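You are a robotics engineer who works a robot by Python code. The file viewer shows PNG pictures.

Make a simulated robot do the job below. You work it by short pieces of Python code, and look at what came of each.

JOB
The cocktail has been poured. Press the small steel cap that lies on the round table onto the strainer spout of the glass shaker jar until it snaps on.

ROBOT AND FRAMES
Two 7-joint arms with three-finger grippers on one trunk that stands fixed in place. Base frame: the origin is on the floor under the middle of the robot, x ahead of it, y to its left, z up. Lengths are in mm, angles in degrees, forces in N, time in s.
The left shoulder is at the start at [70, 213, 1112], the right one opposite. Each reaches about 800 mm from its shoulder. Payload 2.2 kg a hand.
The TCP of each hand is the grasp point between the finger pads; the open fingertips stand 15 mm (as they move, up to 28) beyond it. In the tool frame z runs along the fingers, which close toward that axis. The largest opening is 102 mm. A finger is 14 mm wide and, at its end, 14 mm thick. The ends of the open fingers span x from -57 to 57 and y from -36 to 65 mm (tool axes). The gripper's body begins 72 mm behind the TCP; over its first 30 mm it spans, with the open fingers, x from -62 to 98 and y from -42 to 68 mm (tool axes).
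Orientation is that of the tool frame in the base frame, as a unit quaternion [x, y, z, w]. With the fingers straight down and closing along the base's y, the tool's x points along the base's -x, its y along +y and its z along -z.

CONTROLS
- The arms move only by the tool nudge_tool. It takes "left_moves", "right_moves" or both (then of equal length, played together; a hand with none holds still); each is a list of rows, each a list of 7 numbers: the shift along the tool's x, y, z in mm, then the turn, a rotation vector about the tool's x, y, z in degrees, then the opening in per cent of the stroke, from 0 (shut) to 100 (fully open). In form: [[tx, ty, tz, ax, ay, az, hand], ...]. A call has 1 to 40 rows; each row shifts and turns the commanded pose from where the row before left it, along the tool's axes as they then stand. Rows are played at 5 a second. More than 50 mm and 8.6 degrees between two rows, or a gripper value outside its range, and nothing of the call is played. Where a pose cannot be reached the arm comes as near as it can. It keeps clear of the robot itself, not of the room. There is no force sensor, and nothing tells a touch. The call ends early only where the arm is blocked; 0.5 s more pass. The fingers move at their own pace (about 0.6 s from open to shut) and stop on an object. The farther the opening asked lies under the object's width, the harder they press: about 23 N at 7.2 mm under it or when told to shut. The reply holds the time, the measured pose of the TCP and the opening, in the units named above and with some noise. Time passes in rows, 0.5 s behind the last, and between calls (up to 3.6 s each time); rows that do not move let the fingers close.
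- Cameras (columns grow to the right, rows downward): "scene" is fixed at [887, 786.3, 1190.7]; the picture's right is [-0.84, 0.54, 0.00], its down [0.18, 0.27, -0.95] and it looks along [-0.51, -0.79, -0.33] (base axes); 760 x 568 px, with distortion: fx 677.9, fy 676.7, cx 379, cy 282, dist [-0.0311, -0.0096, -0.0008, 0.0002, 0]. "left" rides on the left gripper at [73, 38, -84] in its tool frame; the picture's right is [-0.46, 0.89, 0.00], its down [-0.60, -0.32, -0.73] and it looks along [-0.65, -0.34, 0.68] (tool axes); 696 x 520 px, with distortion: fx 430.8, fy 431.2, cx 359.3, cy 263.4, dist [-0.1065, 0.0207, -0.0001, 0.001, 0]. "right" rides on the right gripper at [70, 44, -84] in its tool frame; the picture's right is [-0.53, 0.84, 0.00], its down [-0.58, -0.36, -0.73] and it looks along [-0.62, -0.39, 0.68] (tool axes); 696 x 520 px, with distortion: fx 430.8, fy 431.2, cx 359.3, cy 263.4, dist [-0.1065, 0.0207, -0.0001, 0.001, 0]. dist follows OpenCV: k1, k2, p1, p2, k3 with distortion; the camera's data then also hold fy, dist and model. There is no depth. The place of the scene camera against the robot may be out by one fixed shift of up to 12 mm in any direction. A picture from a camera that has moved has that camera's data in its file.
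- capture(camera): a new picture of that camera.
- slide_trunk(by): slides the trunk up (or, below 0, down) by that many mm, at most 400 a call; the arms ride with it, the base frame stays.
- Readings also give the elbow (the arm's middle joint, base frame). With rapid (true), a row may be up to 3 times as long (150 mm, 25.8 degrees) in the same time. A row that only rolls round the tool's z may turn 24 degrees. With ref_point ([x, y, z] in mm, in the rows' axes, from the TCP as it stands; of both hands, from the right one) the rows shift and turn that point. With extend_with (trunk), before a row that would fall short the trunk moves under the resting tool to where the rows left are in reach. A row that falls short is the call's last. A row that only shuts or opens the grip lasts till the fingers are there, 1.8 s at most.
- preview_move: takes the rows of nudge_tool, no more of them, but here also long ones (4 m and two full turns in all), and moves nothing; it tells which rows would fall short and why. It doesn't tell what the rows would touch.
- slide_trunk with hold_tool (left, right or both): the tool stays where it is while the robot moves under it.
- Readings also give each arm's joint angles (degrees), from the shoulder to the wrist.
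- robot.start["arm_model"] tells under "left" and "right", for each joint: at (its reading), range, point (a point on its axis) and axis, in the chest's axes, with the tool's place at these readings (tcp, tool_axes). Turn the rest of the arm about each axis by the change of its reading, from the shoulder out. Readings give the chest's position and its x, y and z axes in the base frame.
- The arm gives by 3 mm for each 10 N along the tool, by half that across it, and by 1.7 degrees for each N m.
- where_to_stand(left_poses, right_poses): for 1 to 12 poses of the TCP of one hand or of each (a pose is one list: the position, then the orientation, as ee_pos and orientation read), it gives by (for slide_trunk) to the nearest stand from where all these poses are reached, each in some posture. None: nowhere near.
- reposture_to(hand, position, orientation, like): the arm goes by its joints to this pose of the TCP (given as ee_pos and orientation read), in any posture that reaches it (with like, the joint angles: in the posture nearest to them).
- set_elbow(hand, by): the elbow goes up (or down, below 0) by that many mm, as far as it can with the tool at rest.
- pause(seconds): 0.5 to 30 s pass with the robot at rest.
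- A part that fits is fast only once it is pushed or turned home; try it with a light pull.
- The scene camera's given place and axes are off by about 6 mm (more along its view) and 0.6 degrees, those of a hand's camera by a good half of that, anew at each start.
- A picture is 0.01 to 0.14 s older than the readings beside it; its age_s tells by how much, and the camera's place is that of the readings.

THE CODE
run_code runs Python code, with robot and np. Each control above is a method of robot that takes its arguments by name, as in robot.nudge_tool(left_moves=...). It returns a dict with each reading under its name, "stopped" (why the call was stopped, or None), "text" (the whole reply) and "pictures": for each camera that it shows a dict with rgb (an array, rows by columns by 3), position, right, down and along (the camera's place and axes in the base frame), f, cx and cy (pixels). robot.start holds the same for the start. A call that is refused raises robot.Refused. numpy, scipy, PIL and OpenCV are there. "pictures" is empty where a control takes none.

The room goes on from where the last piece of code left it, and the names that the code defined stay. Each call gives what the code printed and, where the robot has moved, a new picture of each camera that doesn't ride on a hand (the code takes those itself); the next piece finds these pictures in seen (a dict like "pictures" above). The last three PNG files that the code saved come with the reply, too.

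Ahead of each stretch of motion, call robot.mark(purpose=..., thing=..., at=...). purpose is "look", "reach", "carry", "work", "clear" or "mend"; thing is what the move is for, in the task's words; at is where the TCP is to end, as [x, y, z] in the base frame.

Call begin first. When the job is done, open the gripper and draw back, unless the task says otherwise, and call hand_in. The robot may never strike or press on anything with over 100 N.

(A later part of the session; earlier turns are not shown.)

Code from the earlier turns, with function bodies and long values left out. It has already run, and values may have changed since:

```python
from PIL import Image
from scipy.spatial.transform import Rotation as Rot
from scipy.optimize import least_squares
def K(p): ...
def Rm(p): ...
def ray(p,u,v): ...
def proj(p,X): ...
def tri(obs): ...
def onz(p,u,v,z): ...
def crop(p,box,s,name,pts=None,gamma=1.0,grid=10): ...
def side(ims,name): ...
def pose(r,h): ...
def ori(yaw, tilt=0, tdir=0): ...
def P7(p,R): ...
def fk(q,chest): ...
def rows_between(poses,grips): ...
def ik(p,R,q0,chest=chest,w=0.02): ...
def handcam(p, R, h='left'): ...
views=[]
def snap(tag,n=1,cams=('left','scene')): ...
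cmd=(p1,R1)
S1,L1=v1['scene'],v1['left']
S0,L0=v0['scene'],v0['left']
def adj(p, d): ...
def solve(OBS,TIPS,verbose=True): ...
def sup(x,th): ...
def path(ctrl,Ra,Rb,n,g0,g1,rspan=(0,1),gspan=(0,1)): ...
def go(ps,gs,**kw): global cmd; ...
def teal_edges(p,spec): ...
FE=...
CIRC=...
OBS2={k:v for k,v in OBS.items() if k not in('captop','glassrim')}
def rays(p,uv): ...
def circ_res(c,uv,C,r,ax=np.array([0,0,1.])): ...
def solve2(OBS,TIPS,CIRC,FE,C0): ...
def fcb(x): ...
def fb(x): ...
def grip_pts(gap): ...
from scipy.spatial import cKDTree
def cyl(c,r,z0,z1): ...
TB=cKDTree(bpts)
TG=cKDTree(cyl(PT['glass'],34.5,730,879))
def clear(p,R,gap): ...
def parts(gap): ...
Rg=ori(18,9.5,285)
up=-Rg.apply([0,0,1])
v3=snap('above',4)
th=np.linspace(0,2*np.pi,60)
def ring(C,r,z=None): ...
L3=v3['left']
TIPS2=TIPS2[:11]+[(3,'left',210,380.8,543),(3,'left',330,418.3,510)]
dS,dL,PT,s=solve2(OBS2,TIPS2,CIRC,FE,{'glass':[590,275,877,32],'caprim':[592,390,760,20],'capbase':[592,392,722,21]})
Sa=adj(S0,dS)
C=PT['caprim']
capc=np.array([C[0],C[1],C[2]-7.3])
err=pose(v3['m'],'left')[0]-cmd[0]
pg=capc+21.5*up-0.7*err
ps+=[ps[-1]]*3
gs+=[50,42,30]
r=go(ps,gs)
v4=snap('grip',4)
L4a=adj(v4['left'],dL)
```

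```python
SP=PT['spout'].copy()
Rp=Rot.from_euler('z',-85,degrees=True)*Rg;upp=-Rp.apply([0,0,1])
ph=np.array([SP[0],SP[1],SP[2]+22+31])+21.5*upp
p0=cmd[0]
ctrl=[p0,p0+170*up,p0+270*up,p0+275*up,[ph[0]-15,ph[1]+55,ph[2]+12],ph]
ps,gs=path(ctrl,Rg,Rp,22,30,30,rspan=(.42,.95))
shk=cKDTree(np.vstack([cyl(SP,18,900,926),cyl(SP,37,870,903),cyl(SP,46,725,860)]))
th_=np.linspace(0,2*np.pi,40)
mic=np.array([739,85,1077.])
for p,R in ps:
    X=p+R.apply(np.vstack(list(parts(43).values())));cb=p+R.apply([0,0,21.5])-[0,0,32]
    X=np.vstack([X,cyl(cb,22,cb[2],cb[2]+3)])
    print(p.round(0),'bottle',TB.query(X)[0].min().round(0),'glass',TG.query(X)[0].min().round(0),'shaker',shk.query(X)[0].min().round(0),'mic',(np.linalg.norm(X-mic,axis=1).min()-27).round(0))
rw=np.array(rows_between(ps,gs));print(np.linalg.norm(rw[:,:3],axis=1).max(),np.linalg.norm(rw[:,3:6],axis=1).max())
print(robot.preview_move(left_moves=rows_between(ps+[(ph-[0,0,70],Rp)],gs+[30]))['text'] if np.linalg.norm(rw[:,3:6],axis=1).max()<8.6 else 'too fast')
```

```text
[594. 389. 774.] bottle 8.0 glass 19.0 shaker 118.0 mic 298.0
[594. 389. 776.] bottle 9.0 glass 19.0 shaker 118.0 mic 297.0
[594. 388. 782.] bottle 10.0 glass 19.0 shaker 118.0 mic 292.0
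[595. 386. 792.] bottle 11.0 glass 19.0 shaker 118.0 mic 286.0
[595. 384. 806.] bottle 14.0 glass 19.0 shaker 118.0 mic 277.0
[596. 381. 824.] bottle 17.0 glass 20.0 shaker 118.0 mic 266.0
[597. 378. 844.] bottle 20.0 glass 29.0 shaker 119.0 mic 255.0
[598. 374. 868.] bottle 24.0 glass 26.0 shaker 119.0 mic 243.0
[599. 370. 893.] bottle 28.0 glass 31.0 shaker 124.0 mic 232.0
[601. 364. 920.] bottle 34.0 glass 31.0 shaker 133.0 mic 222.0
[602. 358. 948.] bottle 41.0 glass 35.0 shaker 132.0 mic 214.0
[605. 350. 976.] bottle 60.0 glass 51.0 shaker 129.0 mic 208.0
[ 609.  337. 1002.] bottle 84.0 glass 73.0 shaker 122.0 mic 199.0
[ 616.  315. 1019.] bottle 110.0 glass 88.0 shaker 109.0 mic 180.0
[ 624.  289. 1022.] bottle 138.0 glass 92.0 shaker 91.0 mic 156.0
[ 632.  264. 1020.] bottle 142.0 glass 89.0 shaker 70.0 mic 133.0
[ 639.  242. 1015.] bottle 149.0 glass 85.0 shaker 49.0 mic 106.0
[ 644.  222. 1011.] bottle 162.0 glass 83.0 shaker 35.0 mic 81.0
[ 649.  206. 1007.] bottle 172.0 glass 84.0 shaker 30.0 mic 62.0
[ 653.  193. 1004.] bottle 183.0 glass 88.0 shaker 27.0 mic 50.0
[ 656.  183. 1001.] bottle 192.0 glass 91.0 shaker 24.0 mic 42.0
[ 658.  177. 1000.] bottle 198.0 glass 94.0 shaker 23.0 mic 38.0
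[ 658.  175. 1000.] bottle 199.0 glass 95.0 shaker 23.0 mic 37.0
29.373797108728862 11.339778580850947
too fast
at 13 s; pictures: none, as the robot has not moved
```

```python
ctrl=[p0,p0+170*up,p0+265*up,p0+268*up,[ph[0]-15,ph[1]+55,ph[2]+10],ph]
ps,gs=path(ctrl,Rg,Rp,26,30,30,rspan=(.36,1.0))
rw=np.array(rows_between(ps,gs));print(np.linalg.norm(rw[:,:3],axis=1).max(),np.linalg.norm(rw[:,3:6],axis=1).max())
mn=[TB.query(p+R.apply(np.vstack(list(parts(43).values()))))[0].min().round(0) for p,R in ps];print(mn)
t=robot.preview_move(left_moves=rows_between(ps+[(ph-[0,0,70],Rp)],gs+[30]))['text'];print(t)
if 'every row' in t and min(mn)>6:
    robot.mark(purpose='carry',thing='small steel cap',at=ph.round(1).tolist())
    r=go(ps,gs)
    v5=snap('hover',6);v5['m']=r
    Image.fromarray(v5['left']['rgb']).resize((1392,1040),Image.LANCZOS).save('a.png')
    crop(v5['scene'],(170,200,310,380),6,'b.png',gamma=.7,grid=10)
```

```text
24.63797829525176 8.007361793100557
[np.float64(8.0), np.float64(8.0), np.float64(9.0), np.float64(10.0), np.float64(12.0), np.float64(14.0), np.float64(17.0), np.float64(20.0), np.float64(23.0), np.float64(27.0), np.float64(31.0), np.float64(35.0), np.float64(42.0), np.float64(58.0), np.float64(81.0), np.float64(103.0), np.float64(127.0), np.float64(134.0), np.float64(141.0), np.float64(149.0), np.float64(160.0), np.float64(171.0), np.float64(179.0), np.float64(187.0), np.float64(194.0), np.float64(198.0), np.float64(199.0)]
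every row is in reach
stopped None t 18.4 pos [658.4 175.3 998.4] err [ 0.1  0.  -1.3] rot err [0.17 0.19 0.18] gap 42.5 q [105.6, 12.4, -106.9, 38.0, 103.2, -87.3, -42.7] elbow [359.3, 251.1, 1180.7] chest [0.3, -0.1, 1108.5]
at 18 s; pictures: scene, a.png, b.png
```

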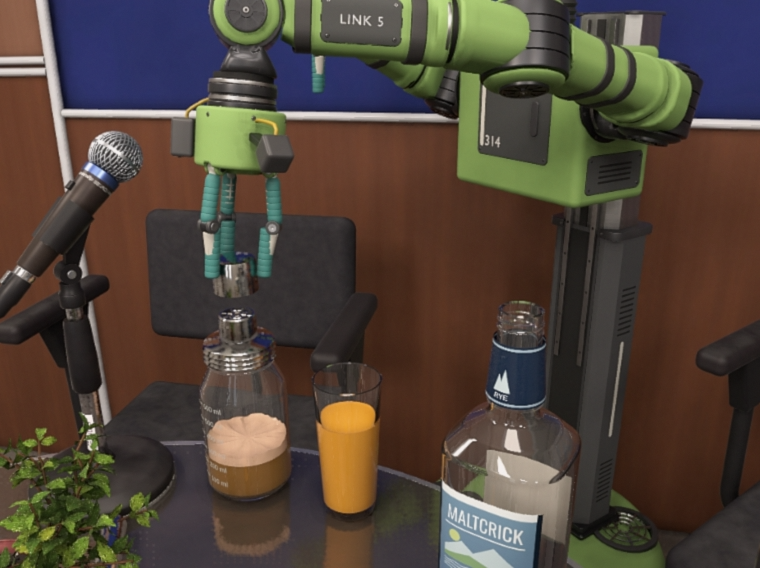

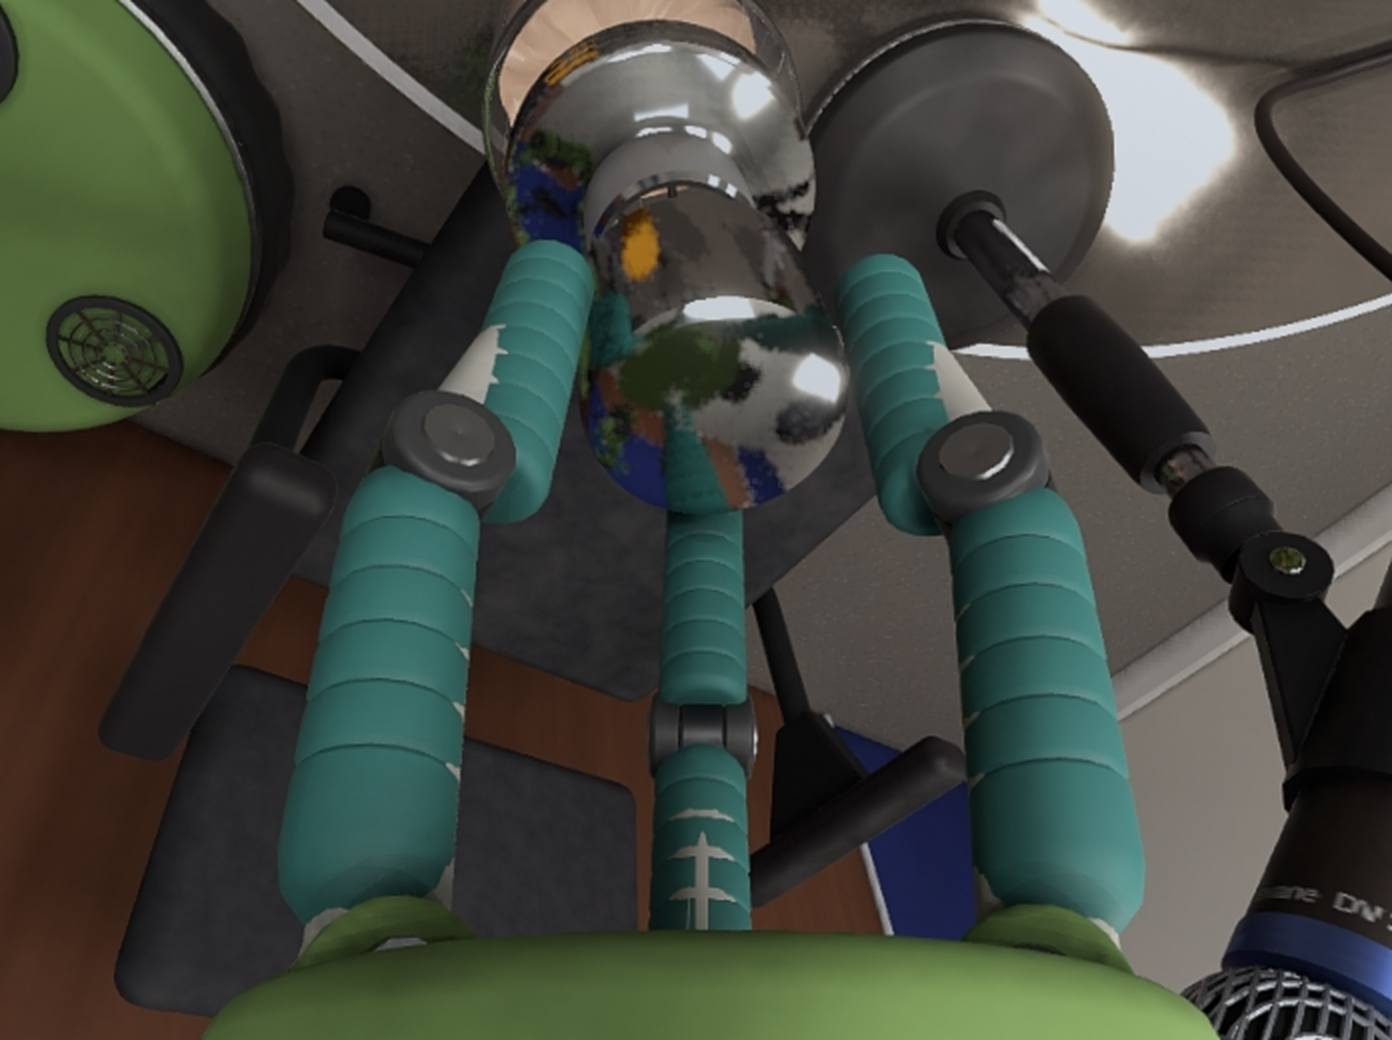

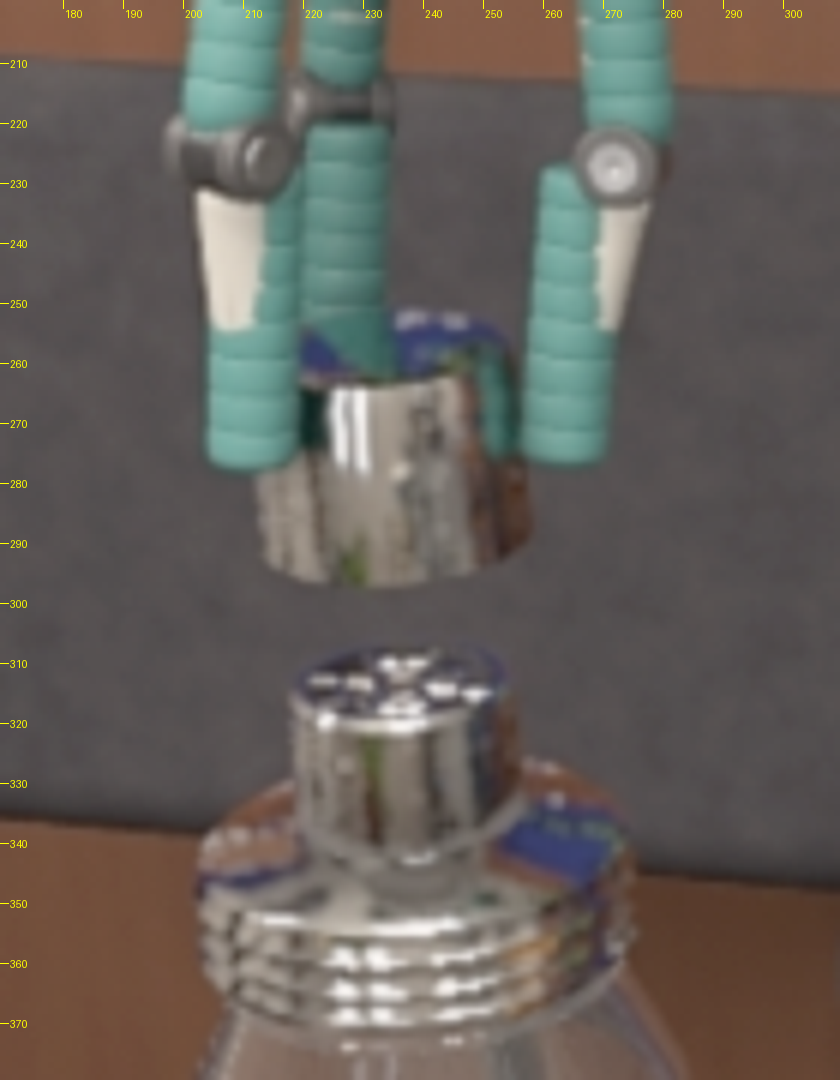

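```python
L5,S5=v5['left'],v5['scene']
crop(L5,(240,0,440,150),7,'a.png',gamma=.7)
crop(L5,(275,110,440,270),7,'b.png',gamma=.7)
crop(S5,(195,243,280,353),11,'c.png',gamma=.7,grid=5)
```

```text
at 18 s; pictures: a.png, b.png, c.png
```

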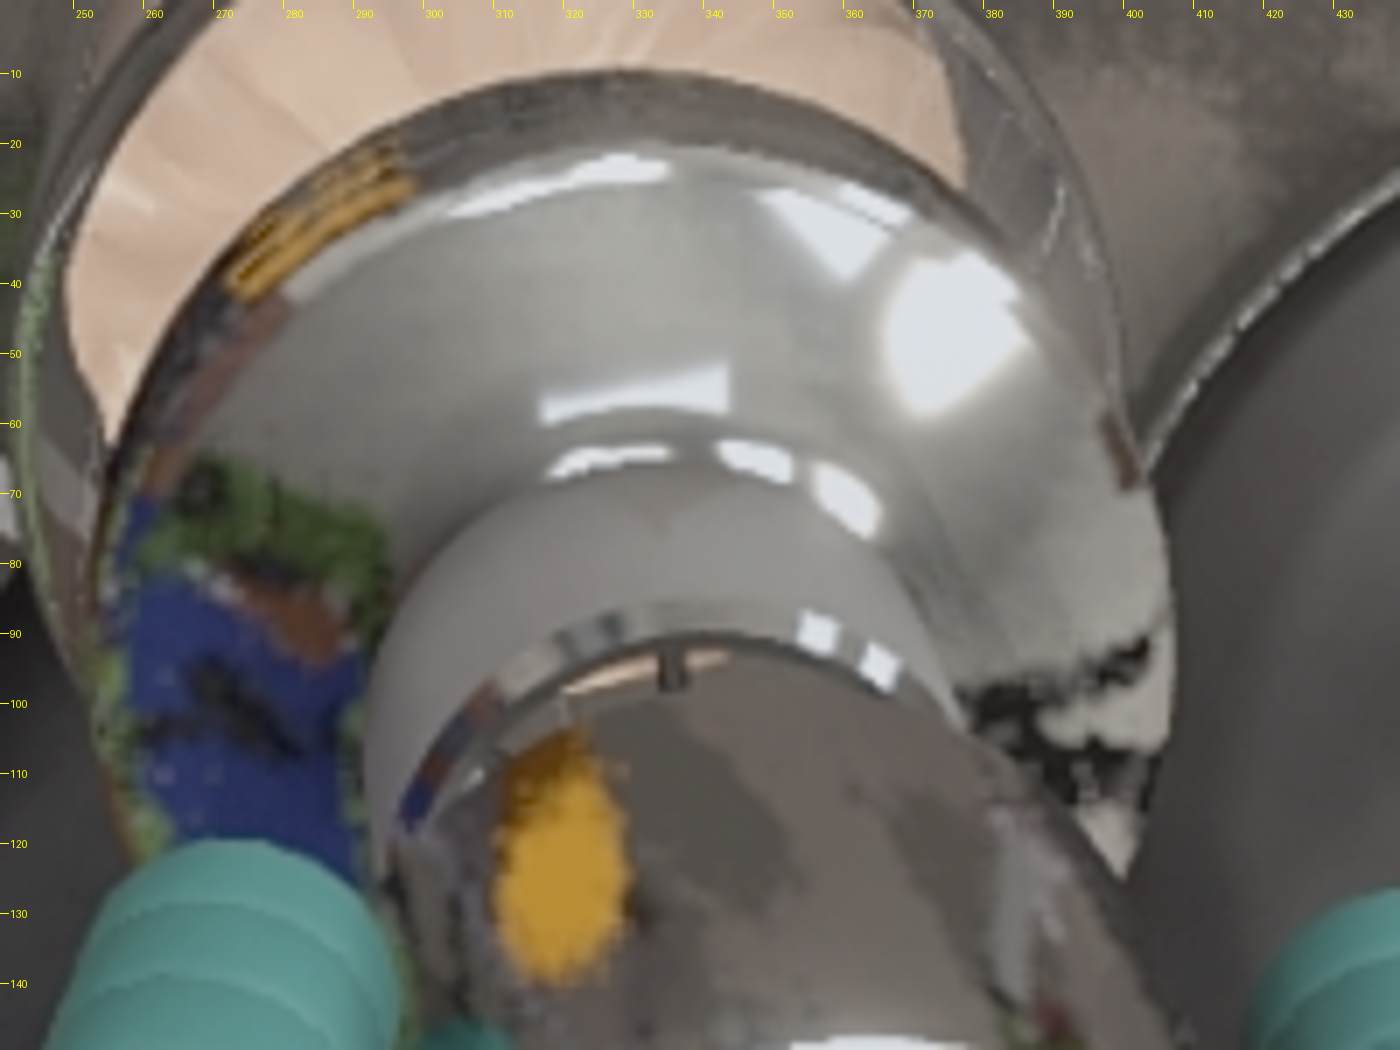

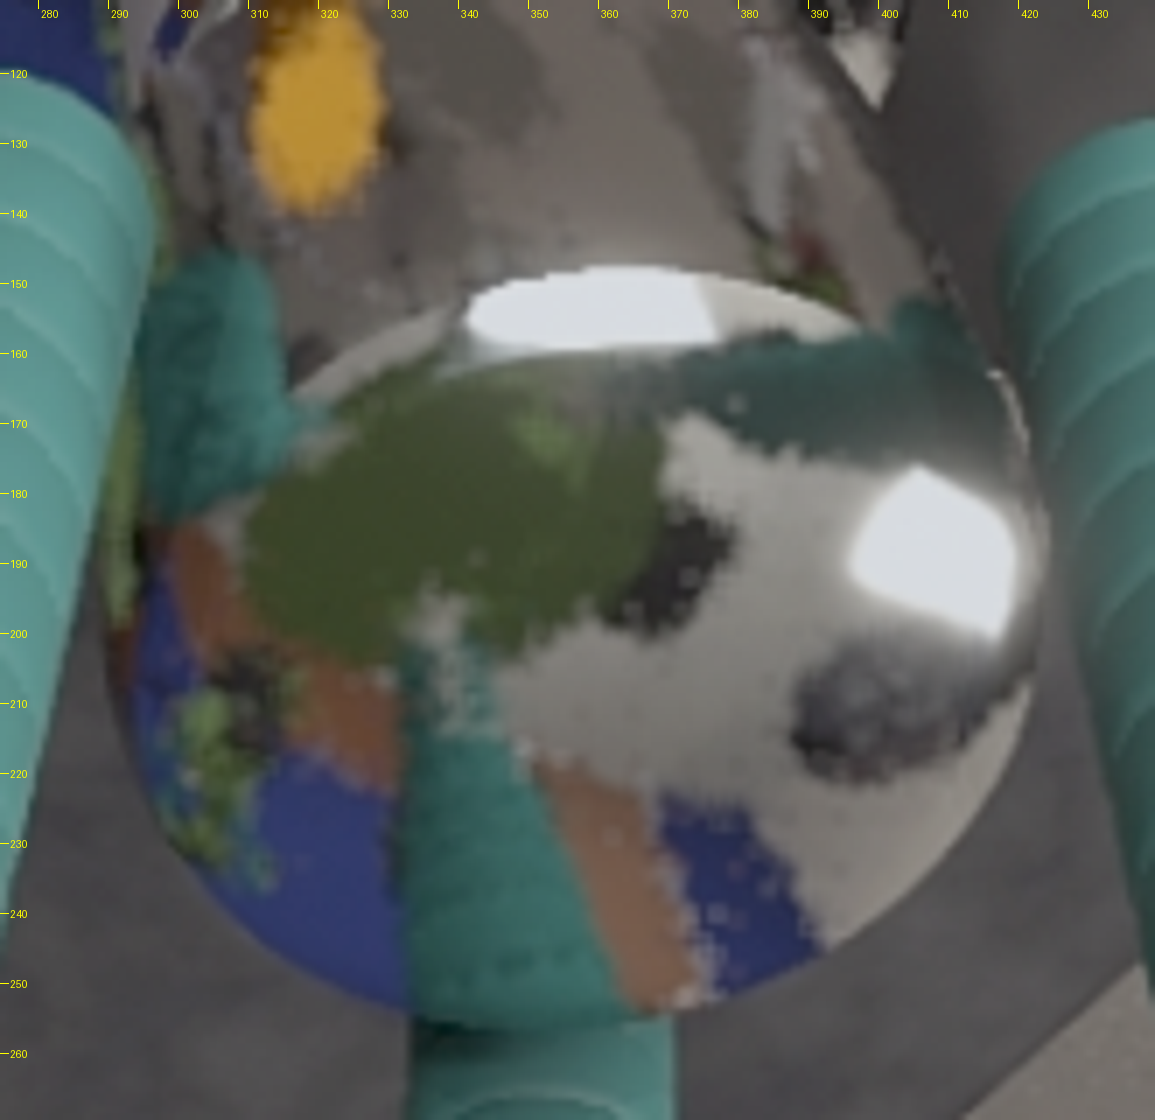

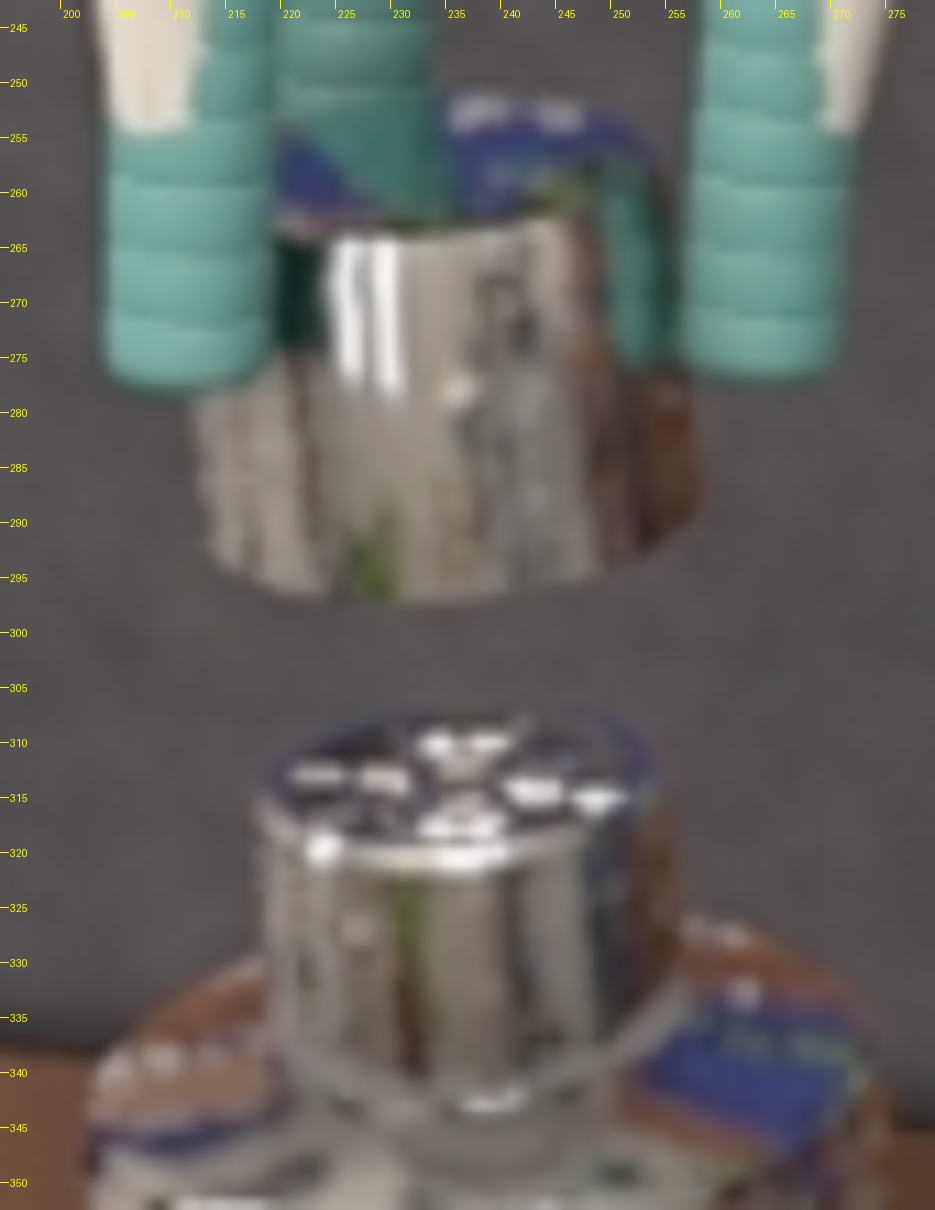

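```python
L5a=adj(L5,dL);S5a=adj(S5,dS)
def side_res(c,uv,C0,ax,r0,slope):
    o,d=rays(c,uv);out=[]
    for di in d:
        n=np.cross(di,ax);nn=np.linalg.norm(n);n/=nn
        A=np.c_[di,-ax];t=np.linalg.lstsq(A,C0-o,rcond=None)[0]
        out.append((abs((C0-o)@n)-(r0+slope*t[1]))*c['f']/t[0])
    return np.array(out)
def axv(a,b): v=np.array([np.tan(np.radians(a)),np.tan(np.radians(b)),1]);return v/np.linalg.norm(v)
capL_top=[(315,165.5),(328,157.5),(342,151),(361,147.3),(380,149),(397,156.5),(293.5,214),(299,230),(312,244.5),(333,254.5),(378,251.5),(393,245),(408,232),(421,210),(423.5,188)]
capL_bot=[(296,122),(303,112.5),(311,105.5),(320,99),(343,93.5),(360,96.5),(368,99.5),(378,105),(386,112),(394,121)]
capL_side=[(399,128),(405,143),(412,154),(418,165),(288.5,195)]
capS_top=[(221,263),(226,263.8),(232,263.7),(240,263),(246,261.7),(254.5,257.5)]
capS_bot=[(214,293.3),(219,295.6),(225,296.8),(232,297.2),(240,296.6),(248,294.8),(254,292.2),(258,288.5)]
capS_side=[(212,279),(213,288),(258,283),(257,276)]
def capfit(Lc,Sc,Lt,Lb,Ls,St,Sb,Ss,x0,prior=None):
    def f(x):
        B=x[:3];ax=axv(*x[3:5]);rb,rt,h=x[5:8];T=B+h*ax;res=[]
        for c,t,b,sd,w in ((Lc,Lt,Lb,Ls,1.),(Sc,St,Sb,Ss,2.)):
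            if t:res+=list(w*circ_res(c,t,T,rt,ax))
            if b:res+=list(w*circ_res(c,b,B,rb,ax))
            if sd:res+=list(w*side_res(c,sd,B,ax,rb,(rt-rb)/h))
        if prior is not None: res+=list((x[5:8]-prior)*10)
        return np.array(res)
    s=least_squares(f,x0,loss='soft_l1');sd=np.sqrt(np.diag(np.linalg.inv(s.jac.T@s.jac)))
    print('cap bottom',s.x[:3].round(2),'tilt',s.x[3:5].round(2),'rb rt h',s.x[5:].round(2),'sd',sd.round(2));print(s.fun.round(1));return s.x
CF=capfit(L5a,S5a,capL_top,capL_bot,capL_side,capS_top,capS_bot,capS_side,[661,176,950,0,0,21.5,20,33])
spL_top=[(296.5,115),(302,104),(311,96),(322,89.5),(340,85),(356,87),(368,94)]
spL_base=[(292,100),(296,86),(305,75),(320,66.5),(335,65),(350,68.5),(363,77)]
ringL=[(281,42),(300,29),(328,20.5),(360,25),(385,39),(403,66),(407.5,95),(403,116),(254,90),(256,112)]
spS_top=[(218,315.5),(224,320.5),(236,321.3),(247,319),(254,313.5),(225,308.7),(237,306.8),(248,307.5)]
spS_side=[(218,322),(219,335),(255.5,322),(256.5,332)]
spS_base=[(223,340.5),(230,343),(239,343.5),(249,339.5)]
ringS=[(202.5,345),(210,352),(220,354.3),(235,355),(250,353.5),(265,349),(275,341)]
spL1=[(206,265),(210,275),(225,280.3),(238,277.5),(243.5,268),(237,258.5),(224,255.5),(212,258)]
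def fs(x):
    T=x[:3];r,zb,rb,zr,rr=x[3:];z=np.array([0,0,1.])
    return np.r_[circ_res(L5a,spL_top,T,r),circ_res(L5a,spL_base,np.r_[T[:2],zb],rb),circ_res(L5a,ringL,np.r_[T[:2],zr],rr),
      2*circ_res(S5a,spS_top,T,r),2*side_res(S5a,spS_side,T,z,r,(rb-r)/(zb-T[2])),circ_res(S5a,spS_base,np.r_[T[:2],zb],rb),circ_res(S5a,ringS,np.r_[T[:2],zr],rr),.5*circ_res(adj(L1,dL),spL1,T,r)]
s=least_squares(fs,[661,176,925,18,902,19,895,35],loss='soft_l1');SF=s.x;print('spout',SF.round(2),np.sqrt(np.diag(np.linalg.inv(s.jac.T@s.jac))).round(2));print(s.fun.round(1))
def ringax(C,r,ax):
    a=np.cross(ax,[1,0,0.]);a/=np.linalg.norm(a);b=np.cross(ax,a);return C+r*(np.cos(th)[:,None]*a+np.sin(th)[:,None]*b)
ax=axv(*CF[3:5]);M=np.vstack([ringax(CF[:3],CF[5],ax),ringax(CF[:3]+CF[7]*ax,CF[6],ax),ring(SF,SF[3]),ring(SF,SF[5],SF[4]),ring(SF,SF[7],SF[6])])
side([crop(L5,(240,0,440,270),4,None,gamma=.7,pts=proj(L5a,M),grid=0),crop(S5,(195,243,280,363),9,None,gamma=.7,pts=proj(S5a,M),grid=0)],'a.png')
```

```text
cap bottom [661.3  178.46 952.63] tilt [ 1.19 -0.12] rb rt h [21.75 19.95 33.01] sd [0.24 0.31 0.04 0.53 0.67 0.24 0.17 0.35]
[ 0.2 -0.5 -0.   0.1 -0.4 -1.9 -0.3 -0.6 -0.7 -0.5 -0.5  0.3 -0.1 -0.1
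  0.7 -2.5 -1.  -0.1  1.6  1.8  0.2 -0.5 -1.  -1.7 -1.1  0.4  0.1  2.2
  3.5  1.  -1.3 -0.4 -0.2  0.4  0.8  3.1  0.  -0.5 -0.3  0.1  0.4  0.4
  0.2  0.7  1.  -0.1  1.7  1.7]
spout [662.57 175.47 925.48  18.26 902.01  18.58 896.87  35.4 ] [0.16 0.35 0.39 0.28 0.77 0.34 0.59 0.27]
[-0.2  0.1 -1.  -1.  -0.3  0.5  0.3 -0.3  0.4  0.3  0.2 -0.4 -0.5  0.2
 -2.8 -2.3 -0.6  0.1  1.7  1.6  1.3  0.7 -0.4 -0.9 -2.9  0.5  1.2  1.2
  1.2  0.9  1.   1.7 -1.9 -2.   2.4  2.8 -0.9  0.3  1.  -0.4 -0.7  0.2
  0.1  0.2  0.9  1.8  3.4 -0.8 -0.3 -0.6 -0.6  0.9  1.5  0.5 -0.4]
at 18 s; pictures: a.png
```

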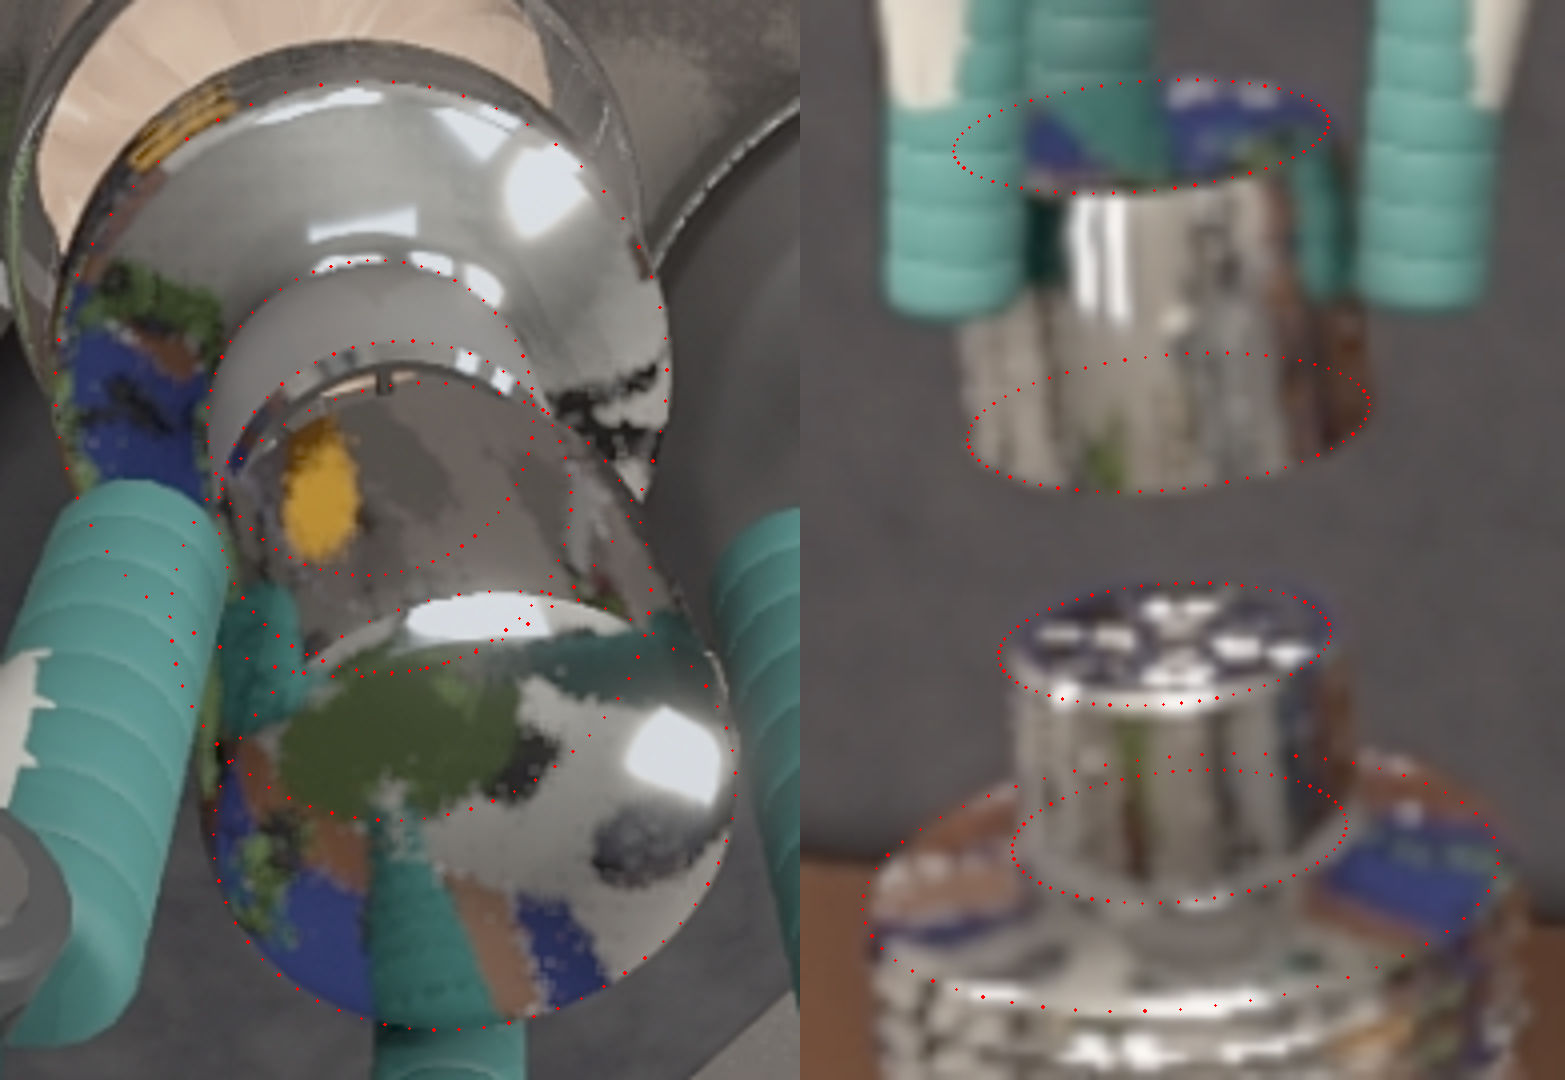

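```python
def capfit(Lc,Sc,Lt,Lb,Ls,St,Sb,Ss,x0,prior=None):
    def f(x):
        B=x[:3];ax=axv(*x[3:5]);rb,rt,h=x[5:8];T=B+h*ax;res=[]
        for c,t,b,sd,w in ((Lc,Lt,Lb,Ls,1.),(Sc,St,Sb,Ss,2.)):
            if t:res+=list(w*circ_res(c,t,T,rt,ax))
            if b:res+=list(w*circ_res(c,b,B,rb,ax))
            if sd:res+=list(w*side_res(c,sd,B,ax,rb,0))
        if prior is not None: res+=list((x[5:8]-prior)*10)
        return np.array(res)
    s=least_squares(f,x0,loss='soft_l1');sd=np.sqrt(np.diag(np.linalg.inv(s.jac.T@s.jac)))
    print('cap bottom',s.x[:3].round(2),'tilt',s.x[3:5].round(2),'rb rt h',s.x[5:].round(2),'sd',sd.round(2));print(s.fun.round(1));return s.x
CF=capfit(L5a,S5a,capL_top,capL_bot,capL_side,capS_top[:-1],capS_bot,capS_side,CF)
p5,R5=pose(v5['m'],'left')
print('cap in tool: bottom',R5.inv().apply(CF[:3]-p5).round(2),'axis',R5.inv().apply(axv(*CF[3:5])).round(3))
print('cam pos from reading',p5+R5.apply([73,38,-84]),L5['position'], 'v4',pose(v4['m'],'left')[0]+pose(v4['m'],'left')[1].apply([73,38,-84]),v4['left']['position'])
for a,uv in ((90,(211,275.7)),(330,(263.3,274.7))):
    X=p5+R5.apply([(21.25+8.4)*np.cos(np.radians(a)),(21.25+8.4)*np.sin(np.radians(a)),28]);print(a,proj(S5a,X),uv)
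```

```text
cap bottom [661.36 178.7  952.3 ] tilt [ 1.01 -0.35] rb rt h [21.31 19.86 33.42] sd [0.23 0.29 0.29 0.49 0.73 0.2  0.19 0.36]
[ 0.3 -0.4  0.2  0.4 -0.1 -1.6 -0.2 -0.4 -0.4 -0.1 -0.1  0.7  0.2  0.2
  1.  -1.8 -0.5  0.3  1.9  2.1  0.5 -0.1 -0.5 -1.  -0.3  0.6 -1.2 -0.3
 -0.3 -1.7 -0.9  0.   0.1  0.7  1.1  0.4 -0.6 -0.5 -0.2  0.1  0.1  0.
  1.3  0.5  0.5  2.   1.2]
cap in tool: bottom [ 2.17 -3.51 46.14] axis [-0.017  0.177 -0.984]
cam pos from reading [ 651.43175974  252.15760299 1087.13191359] [ 650.4  252.5 1087. ] v4 [517.21321014 389.72025837 862.09415494] [515.1 389.4 862. ]
90 [[209.86276673 275.02837035]] (211, 275.7)
330 [[262.21387533 274.78735584]] (263.3, 274.7)
at 18 s; pictures: none, as the robot has not moved
```

```python
ax=axv(1.0,-0.2);rv=np.cross(ax,[0,0,1.]);dR=Rot.from_rotvec(rv)
B=CF[:3].copy();Bt=np.array([SF[0],SF[1]+0.2,SF[2]+4.0])
pn=Bt+dR.apply(cmd[0]-B);Rn=dR*cmd[1]
print(pn,np.degrees(rv))
ps,gs=path([cmd[0],pn+[0,0,8],pn],cmd[1],Rn,5,30,30)
robot.mark(purpose='carry',thing='small steel cap',at=pn.round(1).tolist())
r=go(ps,gs)
v6=snap('near',6);v6['m']=r
L6,S6=v6['left'],v6['scene'];L6a=adj(L6,dL);S6a=adj(S6,dS)
z=np.array([0,0,1.])
M=np.vstack([ringax(Bt,CF[5],z),ringax(Bt+CF[7]*z,CF[6],z),ring(SF,SF[5],SF[4]),ring(SF,SF[7],SF[6])])
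side([crop(L6,(240,0,440,270),4,None,gamma=.7,pts=proj(L6a,M),grid=0),crop(S6,(195,253,280,373),9,None,gamma=.7,pts=proj(S6a,M),grid=0)],'a.png')
crop(L6,(240,20,440,170),7,'b.png',gamma=.7)
crop(S6,(195,265,280,360),11,'c.png',gamma=.7,grid=5)
```

```text
[658.66868731 172.4265396  976.78445648] [-0.19996913 -0.99994314  0.        ]
stopped None t 19.8 pos [658.4 171.8 977. ] err [-0.3 -0.6  0.2] rot err [-0.17  0.33 -0.21] gap 42.5 q [104.0, 14.3, -106.7, 42.6, 101.9, -84.1, -40.3] elbow [362.2, 261.9, 1172.8] chest [0.3, -0.0, 1108.5]
at 20 s; pictures: scene, a.png, b.png, c.png
```

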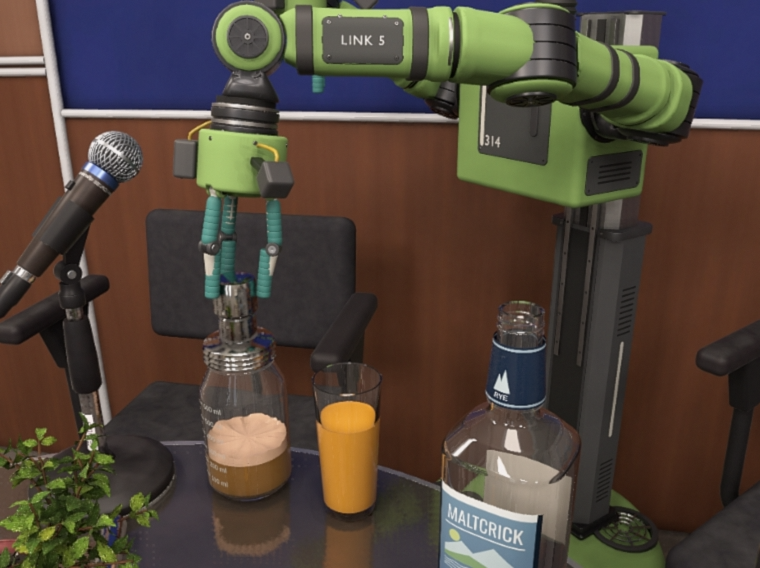

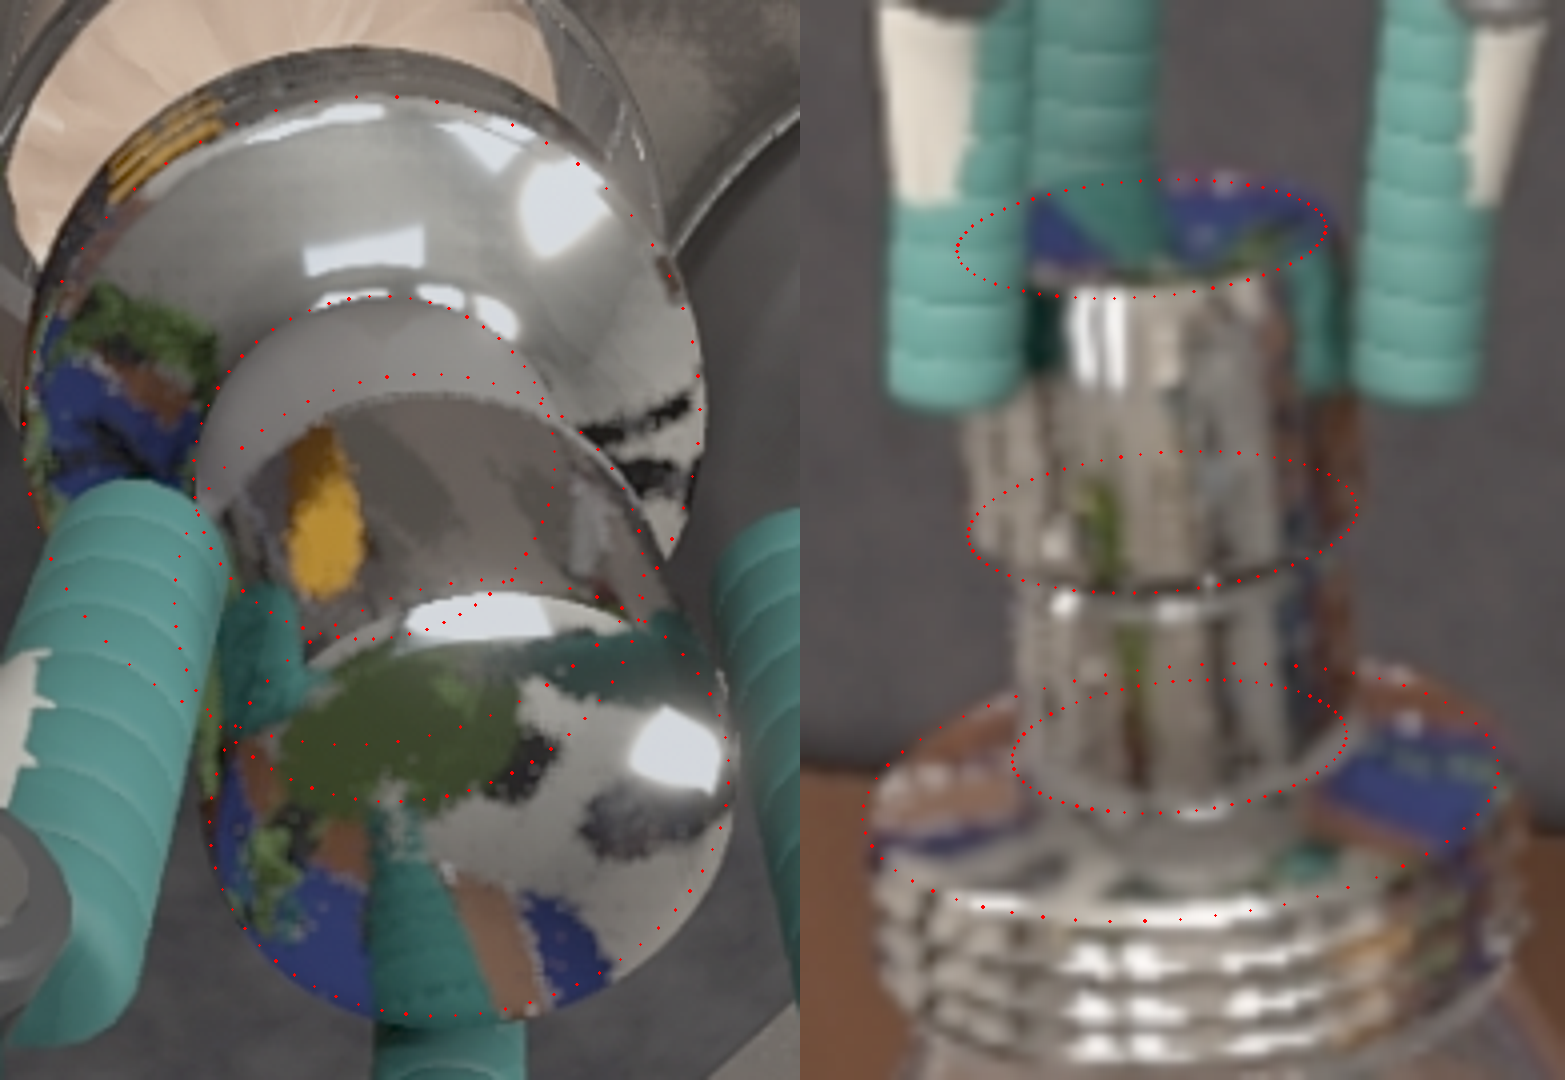

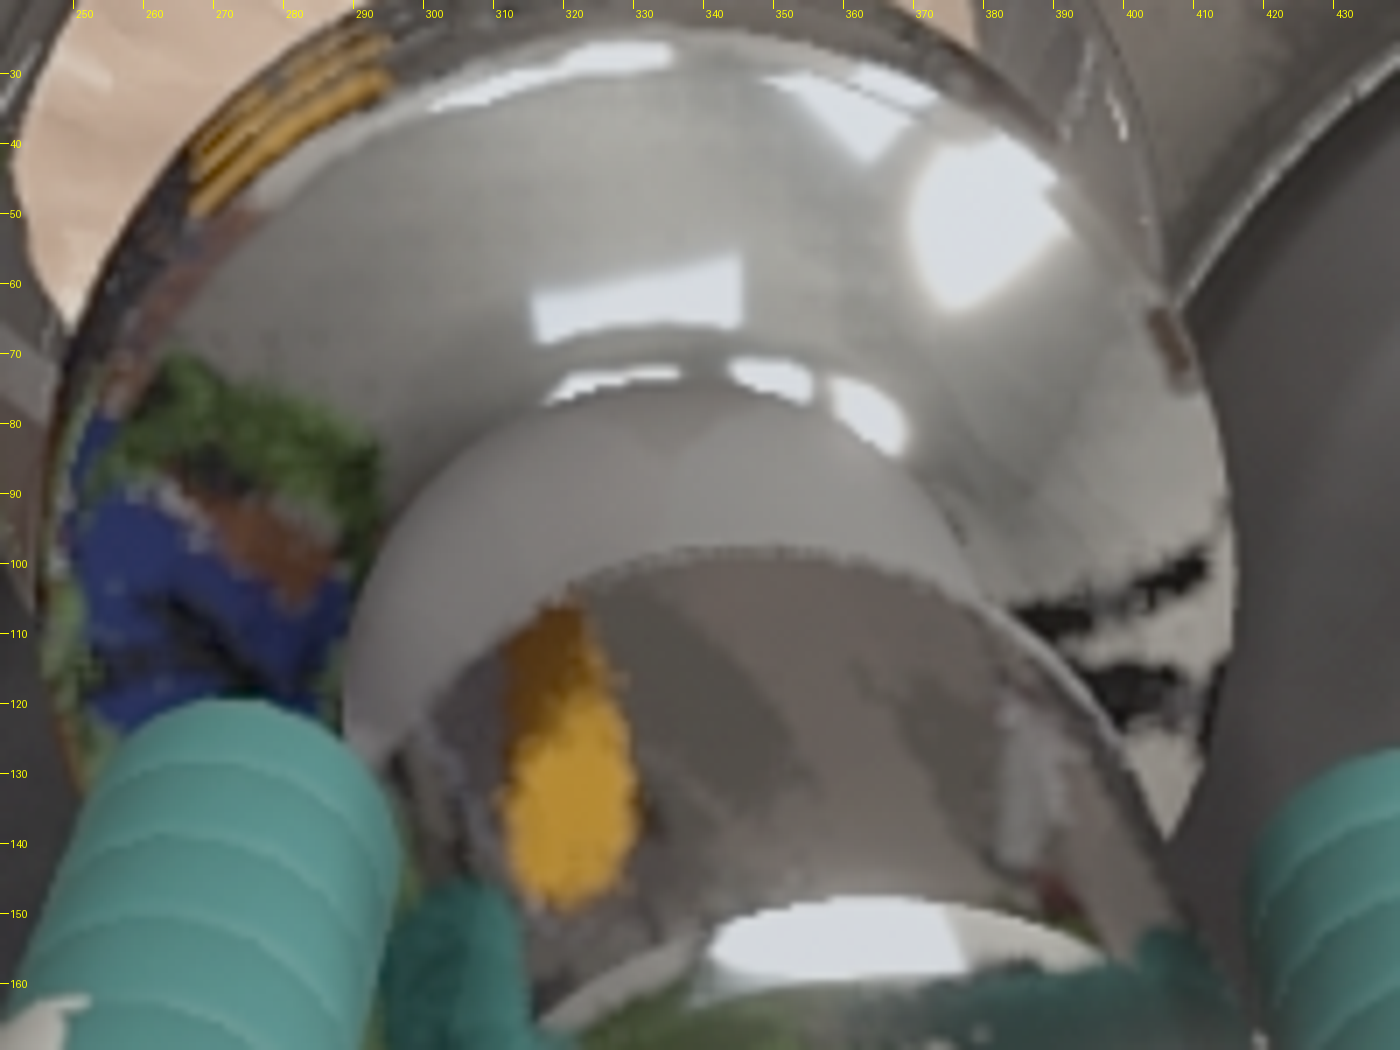

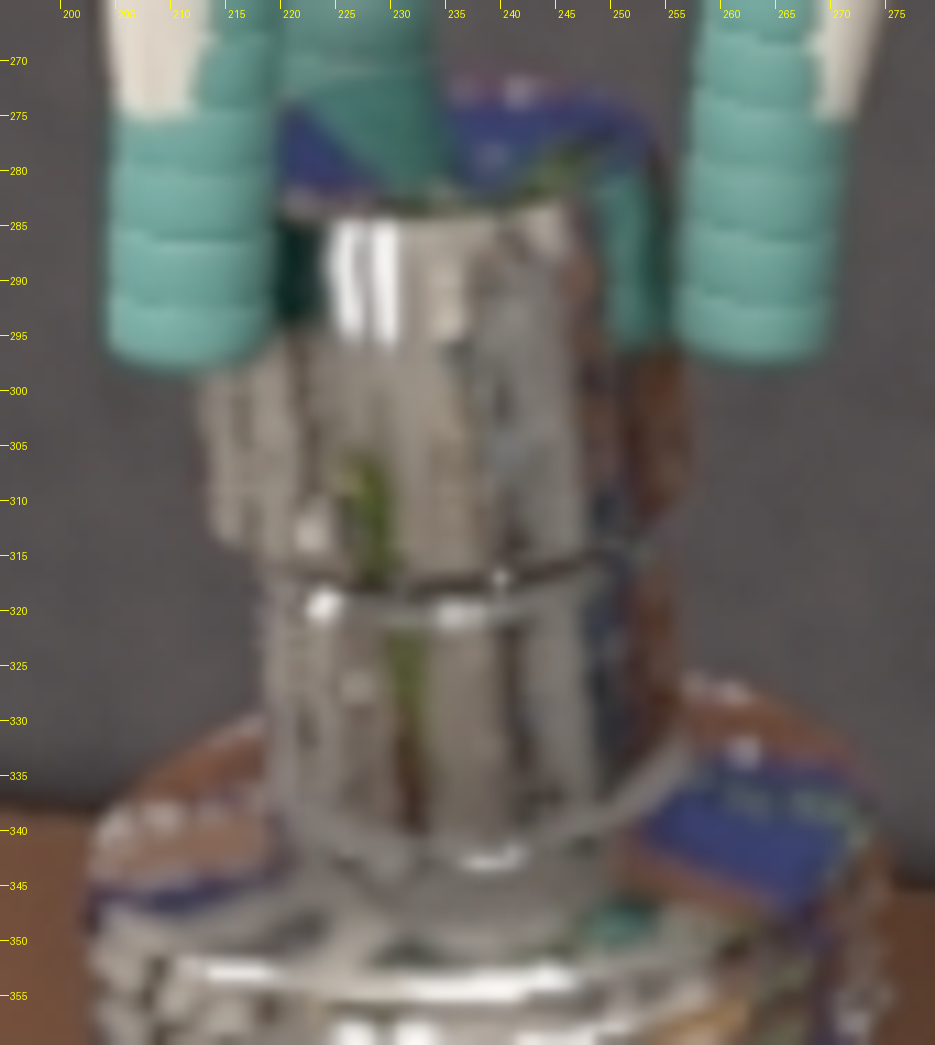

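```python
capL_bot6=[(296,126),(302,118),(311,109),(321,102.5),(335,98.3),(348,97.5),(362,99.3),(375,104),(386,111),(395,120)]
capL_side6=[(401,129.5),(406,140),(412,154),(418,165),(288.5,195)]
capS_top6=[(221,283.3),(226,284.2),(232,284.2),(240,283.8),(246,282.5)]
capS_bot6=[(214.3,313.7),(219,315.8),(226,317.3),(232,317.7),(240,316.7),(247,315),(253,313),(257,309.5)]
capS_side6=[(212.3,299),(213.3,308),(257.2,301),(257.5,307)]
CF6=capfit(L6a,S6a,capL_top,capL_bot6,capL_side6,capS_top6,capS_bot6,capS_side6,np.r_[Bt,0,0,CF[5:]])
CF5=capfit(L5a,S5a,capL_top,capL_bot6,capL_side6,capS_top[:-1],capS_bot,capS_side,CF)
spL_base6=[(288.5,118),(291,103),(299,91),(312,79.5),(335,73.7),(355,77.5),(368,86),(376,99)]
ringL6=[(276,49),(298,34),(330,24),(362,28),(390,44),(409,72),(416.5,100),(412,123),(246,100),(247,122)]
def fs6(x):
    T=x[:3];r,zb,rb,zr,rr=x[3:]
    return np.r_[fs(x),circ_res(L6a,spL_base6,np.r_[T[:2],zb],rb),circ_res(L6a,ringL6,np.r_[T[:2],zr],rr)]
s=least_squares(fs6,SF,loss='soft_l1');SF6=s.x;print('spout',SF6.round(2));print(s.fun.round(1))
print('offset cap-spout',(CF6[:3]-SF6[:3]).round(2))
print('scene lateral',proj(S6a,[CF6[:3],np.r_[SF6[:2],CF6[2]]]))
```

```text
cap bottom [663.23 174.67 930.43] tilt [-0.93  1.31] rb rt h [21.06 19.64 33.84] sd [0.26 0.29 0.29 0.54 0.71 0.2  0.18 0.4 ]
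[-0.1 -0.7 -0.1  0.4  0.2 -0.9  0.3  0.3  0.1  0.  -0.7 -0.1 -0.4  0.1
  1.5 -1.5 -1.3 -0.4  0.3 -0.  -0.5 -0.6 -0.5 -0.1  0.8  1.4  1.   0.
  0.3 -0.6 -0.8 -0.2 -0.3  0.6  0.9  0.  -0.2  0.2  0.6 -0.  -0.   1.7
  4.  -1.3 -2.1  4.6  4.8]
cap bottom [662.02 178.1  952.42] tilt [-0.17  0.54] rb rt h [21.2  19.74 33.22] sd [0.24 0.26 0.27 0.51 0.7  0.19 0.18 0.35]
[-0.  -0.6  0.   0.4  0.2 -0.9  0.2  0.2  0.1  0.  -0.6  0.  -0.4 -0.
  1.4 -1.5 -1.3 -0.3  0.5  0.2 -0.3 -0.5 -0.5 -0.2  0.5  1.1  0.7 -0.3
  0.  -0.8 -0.6  0.1 -0.1  0.1  0.3  0.1 -0.2 -0.   0.2  0.3  0.2  0.5
  3.1 -0.2 -0.8  3.6  2.4]
spout [662.77 175.34 925.45  18.37 902.11  18.72 897.09  35.46]
[ 0.1  0.3 -0.7 -0.9 -0.3  0.3 -0.1 -0.1  0.6  0.5  0.4 -0.4 -0.7 -0.3
 -2.3 -1.8 -0.3  0.1  1.4  1.1  0.6 -0.   0.  -0.7 -3.6  0.3  1.1  1.2
  1.4  0.7  0.9  1.8 -2.5 -2.7  2.6  3.  -0.9  0.3  1.1 -0.3 -0.9  0.3
  0.2  0.4  1.1  2.1  3.7 -0.9 -0.4 -0.6 -0.6  0.9  1.5  0.5 -0.4 -0.5
  0.  -0.6  0.1 -0.2  0.2  0.8  0.2 -3.  -2.4 -0.   0.6  0.9 -0.1  1.3
 -0.3  0.3  0.1]
offset cap-spout [ 0.46 -0.67  4.99]
scene lateral [[233.83184997 309.22767529]
 [234.52274209 309.34079584]]
at 20 s; pictures: none, as the robot has not moved
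```

```python
dR=Rot.from_rotvec(np.cross(axv(-0.5,0.5),[0,0,1.]))
B=CF6[:3].copy();Bt=np.array([SF6[0],SF6[1],B[2]-15])
pn=Bt+dR.apply(cmd[0]-B);Rn=dR*cmd[1]
ps,gs=path([cmd[0],pn+[0,0,14],pn+[0,0,12],pn],cmd[1],Rn,6,30,30,rspan=(0,.4))
robot.mark(purpose='work',thing='small steel cap onto the strainer spout',at=pn.round(1).tolist())
r=go(ps,gs)
def look(tag,r,name='a.png'):
    v=snap(tag,4);v['m']=r
    M=np.vstack([ring(SF6,SF6[5],SF6[4]),ring(SF6,SF6[7],SF6[6])])
    side([crop(v['left'],(225,20,465,290),4,None,gamma=.7,pts=proj(adj(v['left'],dL),M),grid=20),crop(v['scene'],(195,265,280,385),9,None,gamma=.7,grid=10)],name)
    return v
v7=look('in',r)
```

```text
stopped None t 21.5 pos [656.2 172.  965.3] err [-2.4 -0.7  3.5] rot err [-0.07  0.12 -0.15] gap 41.2 q [104.7, 13.9, -111.2, 43.4, 105.2, -82.0, -40.1] elbow [361.4, 259.6, 1171.2] chest [-0.2, -0.8, 1103.9]
at 22 s; pictures: scene, a.png
```

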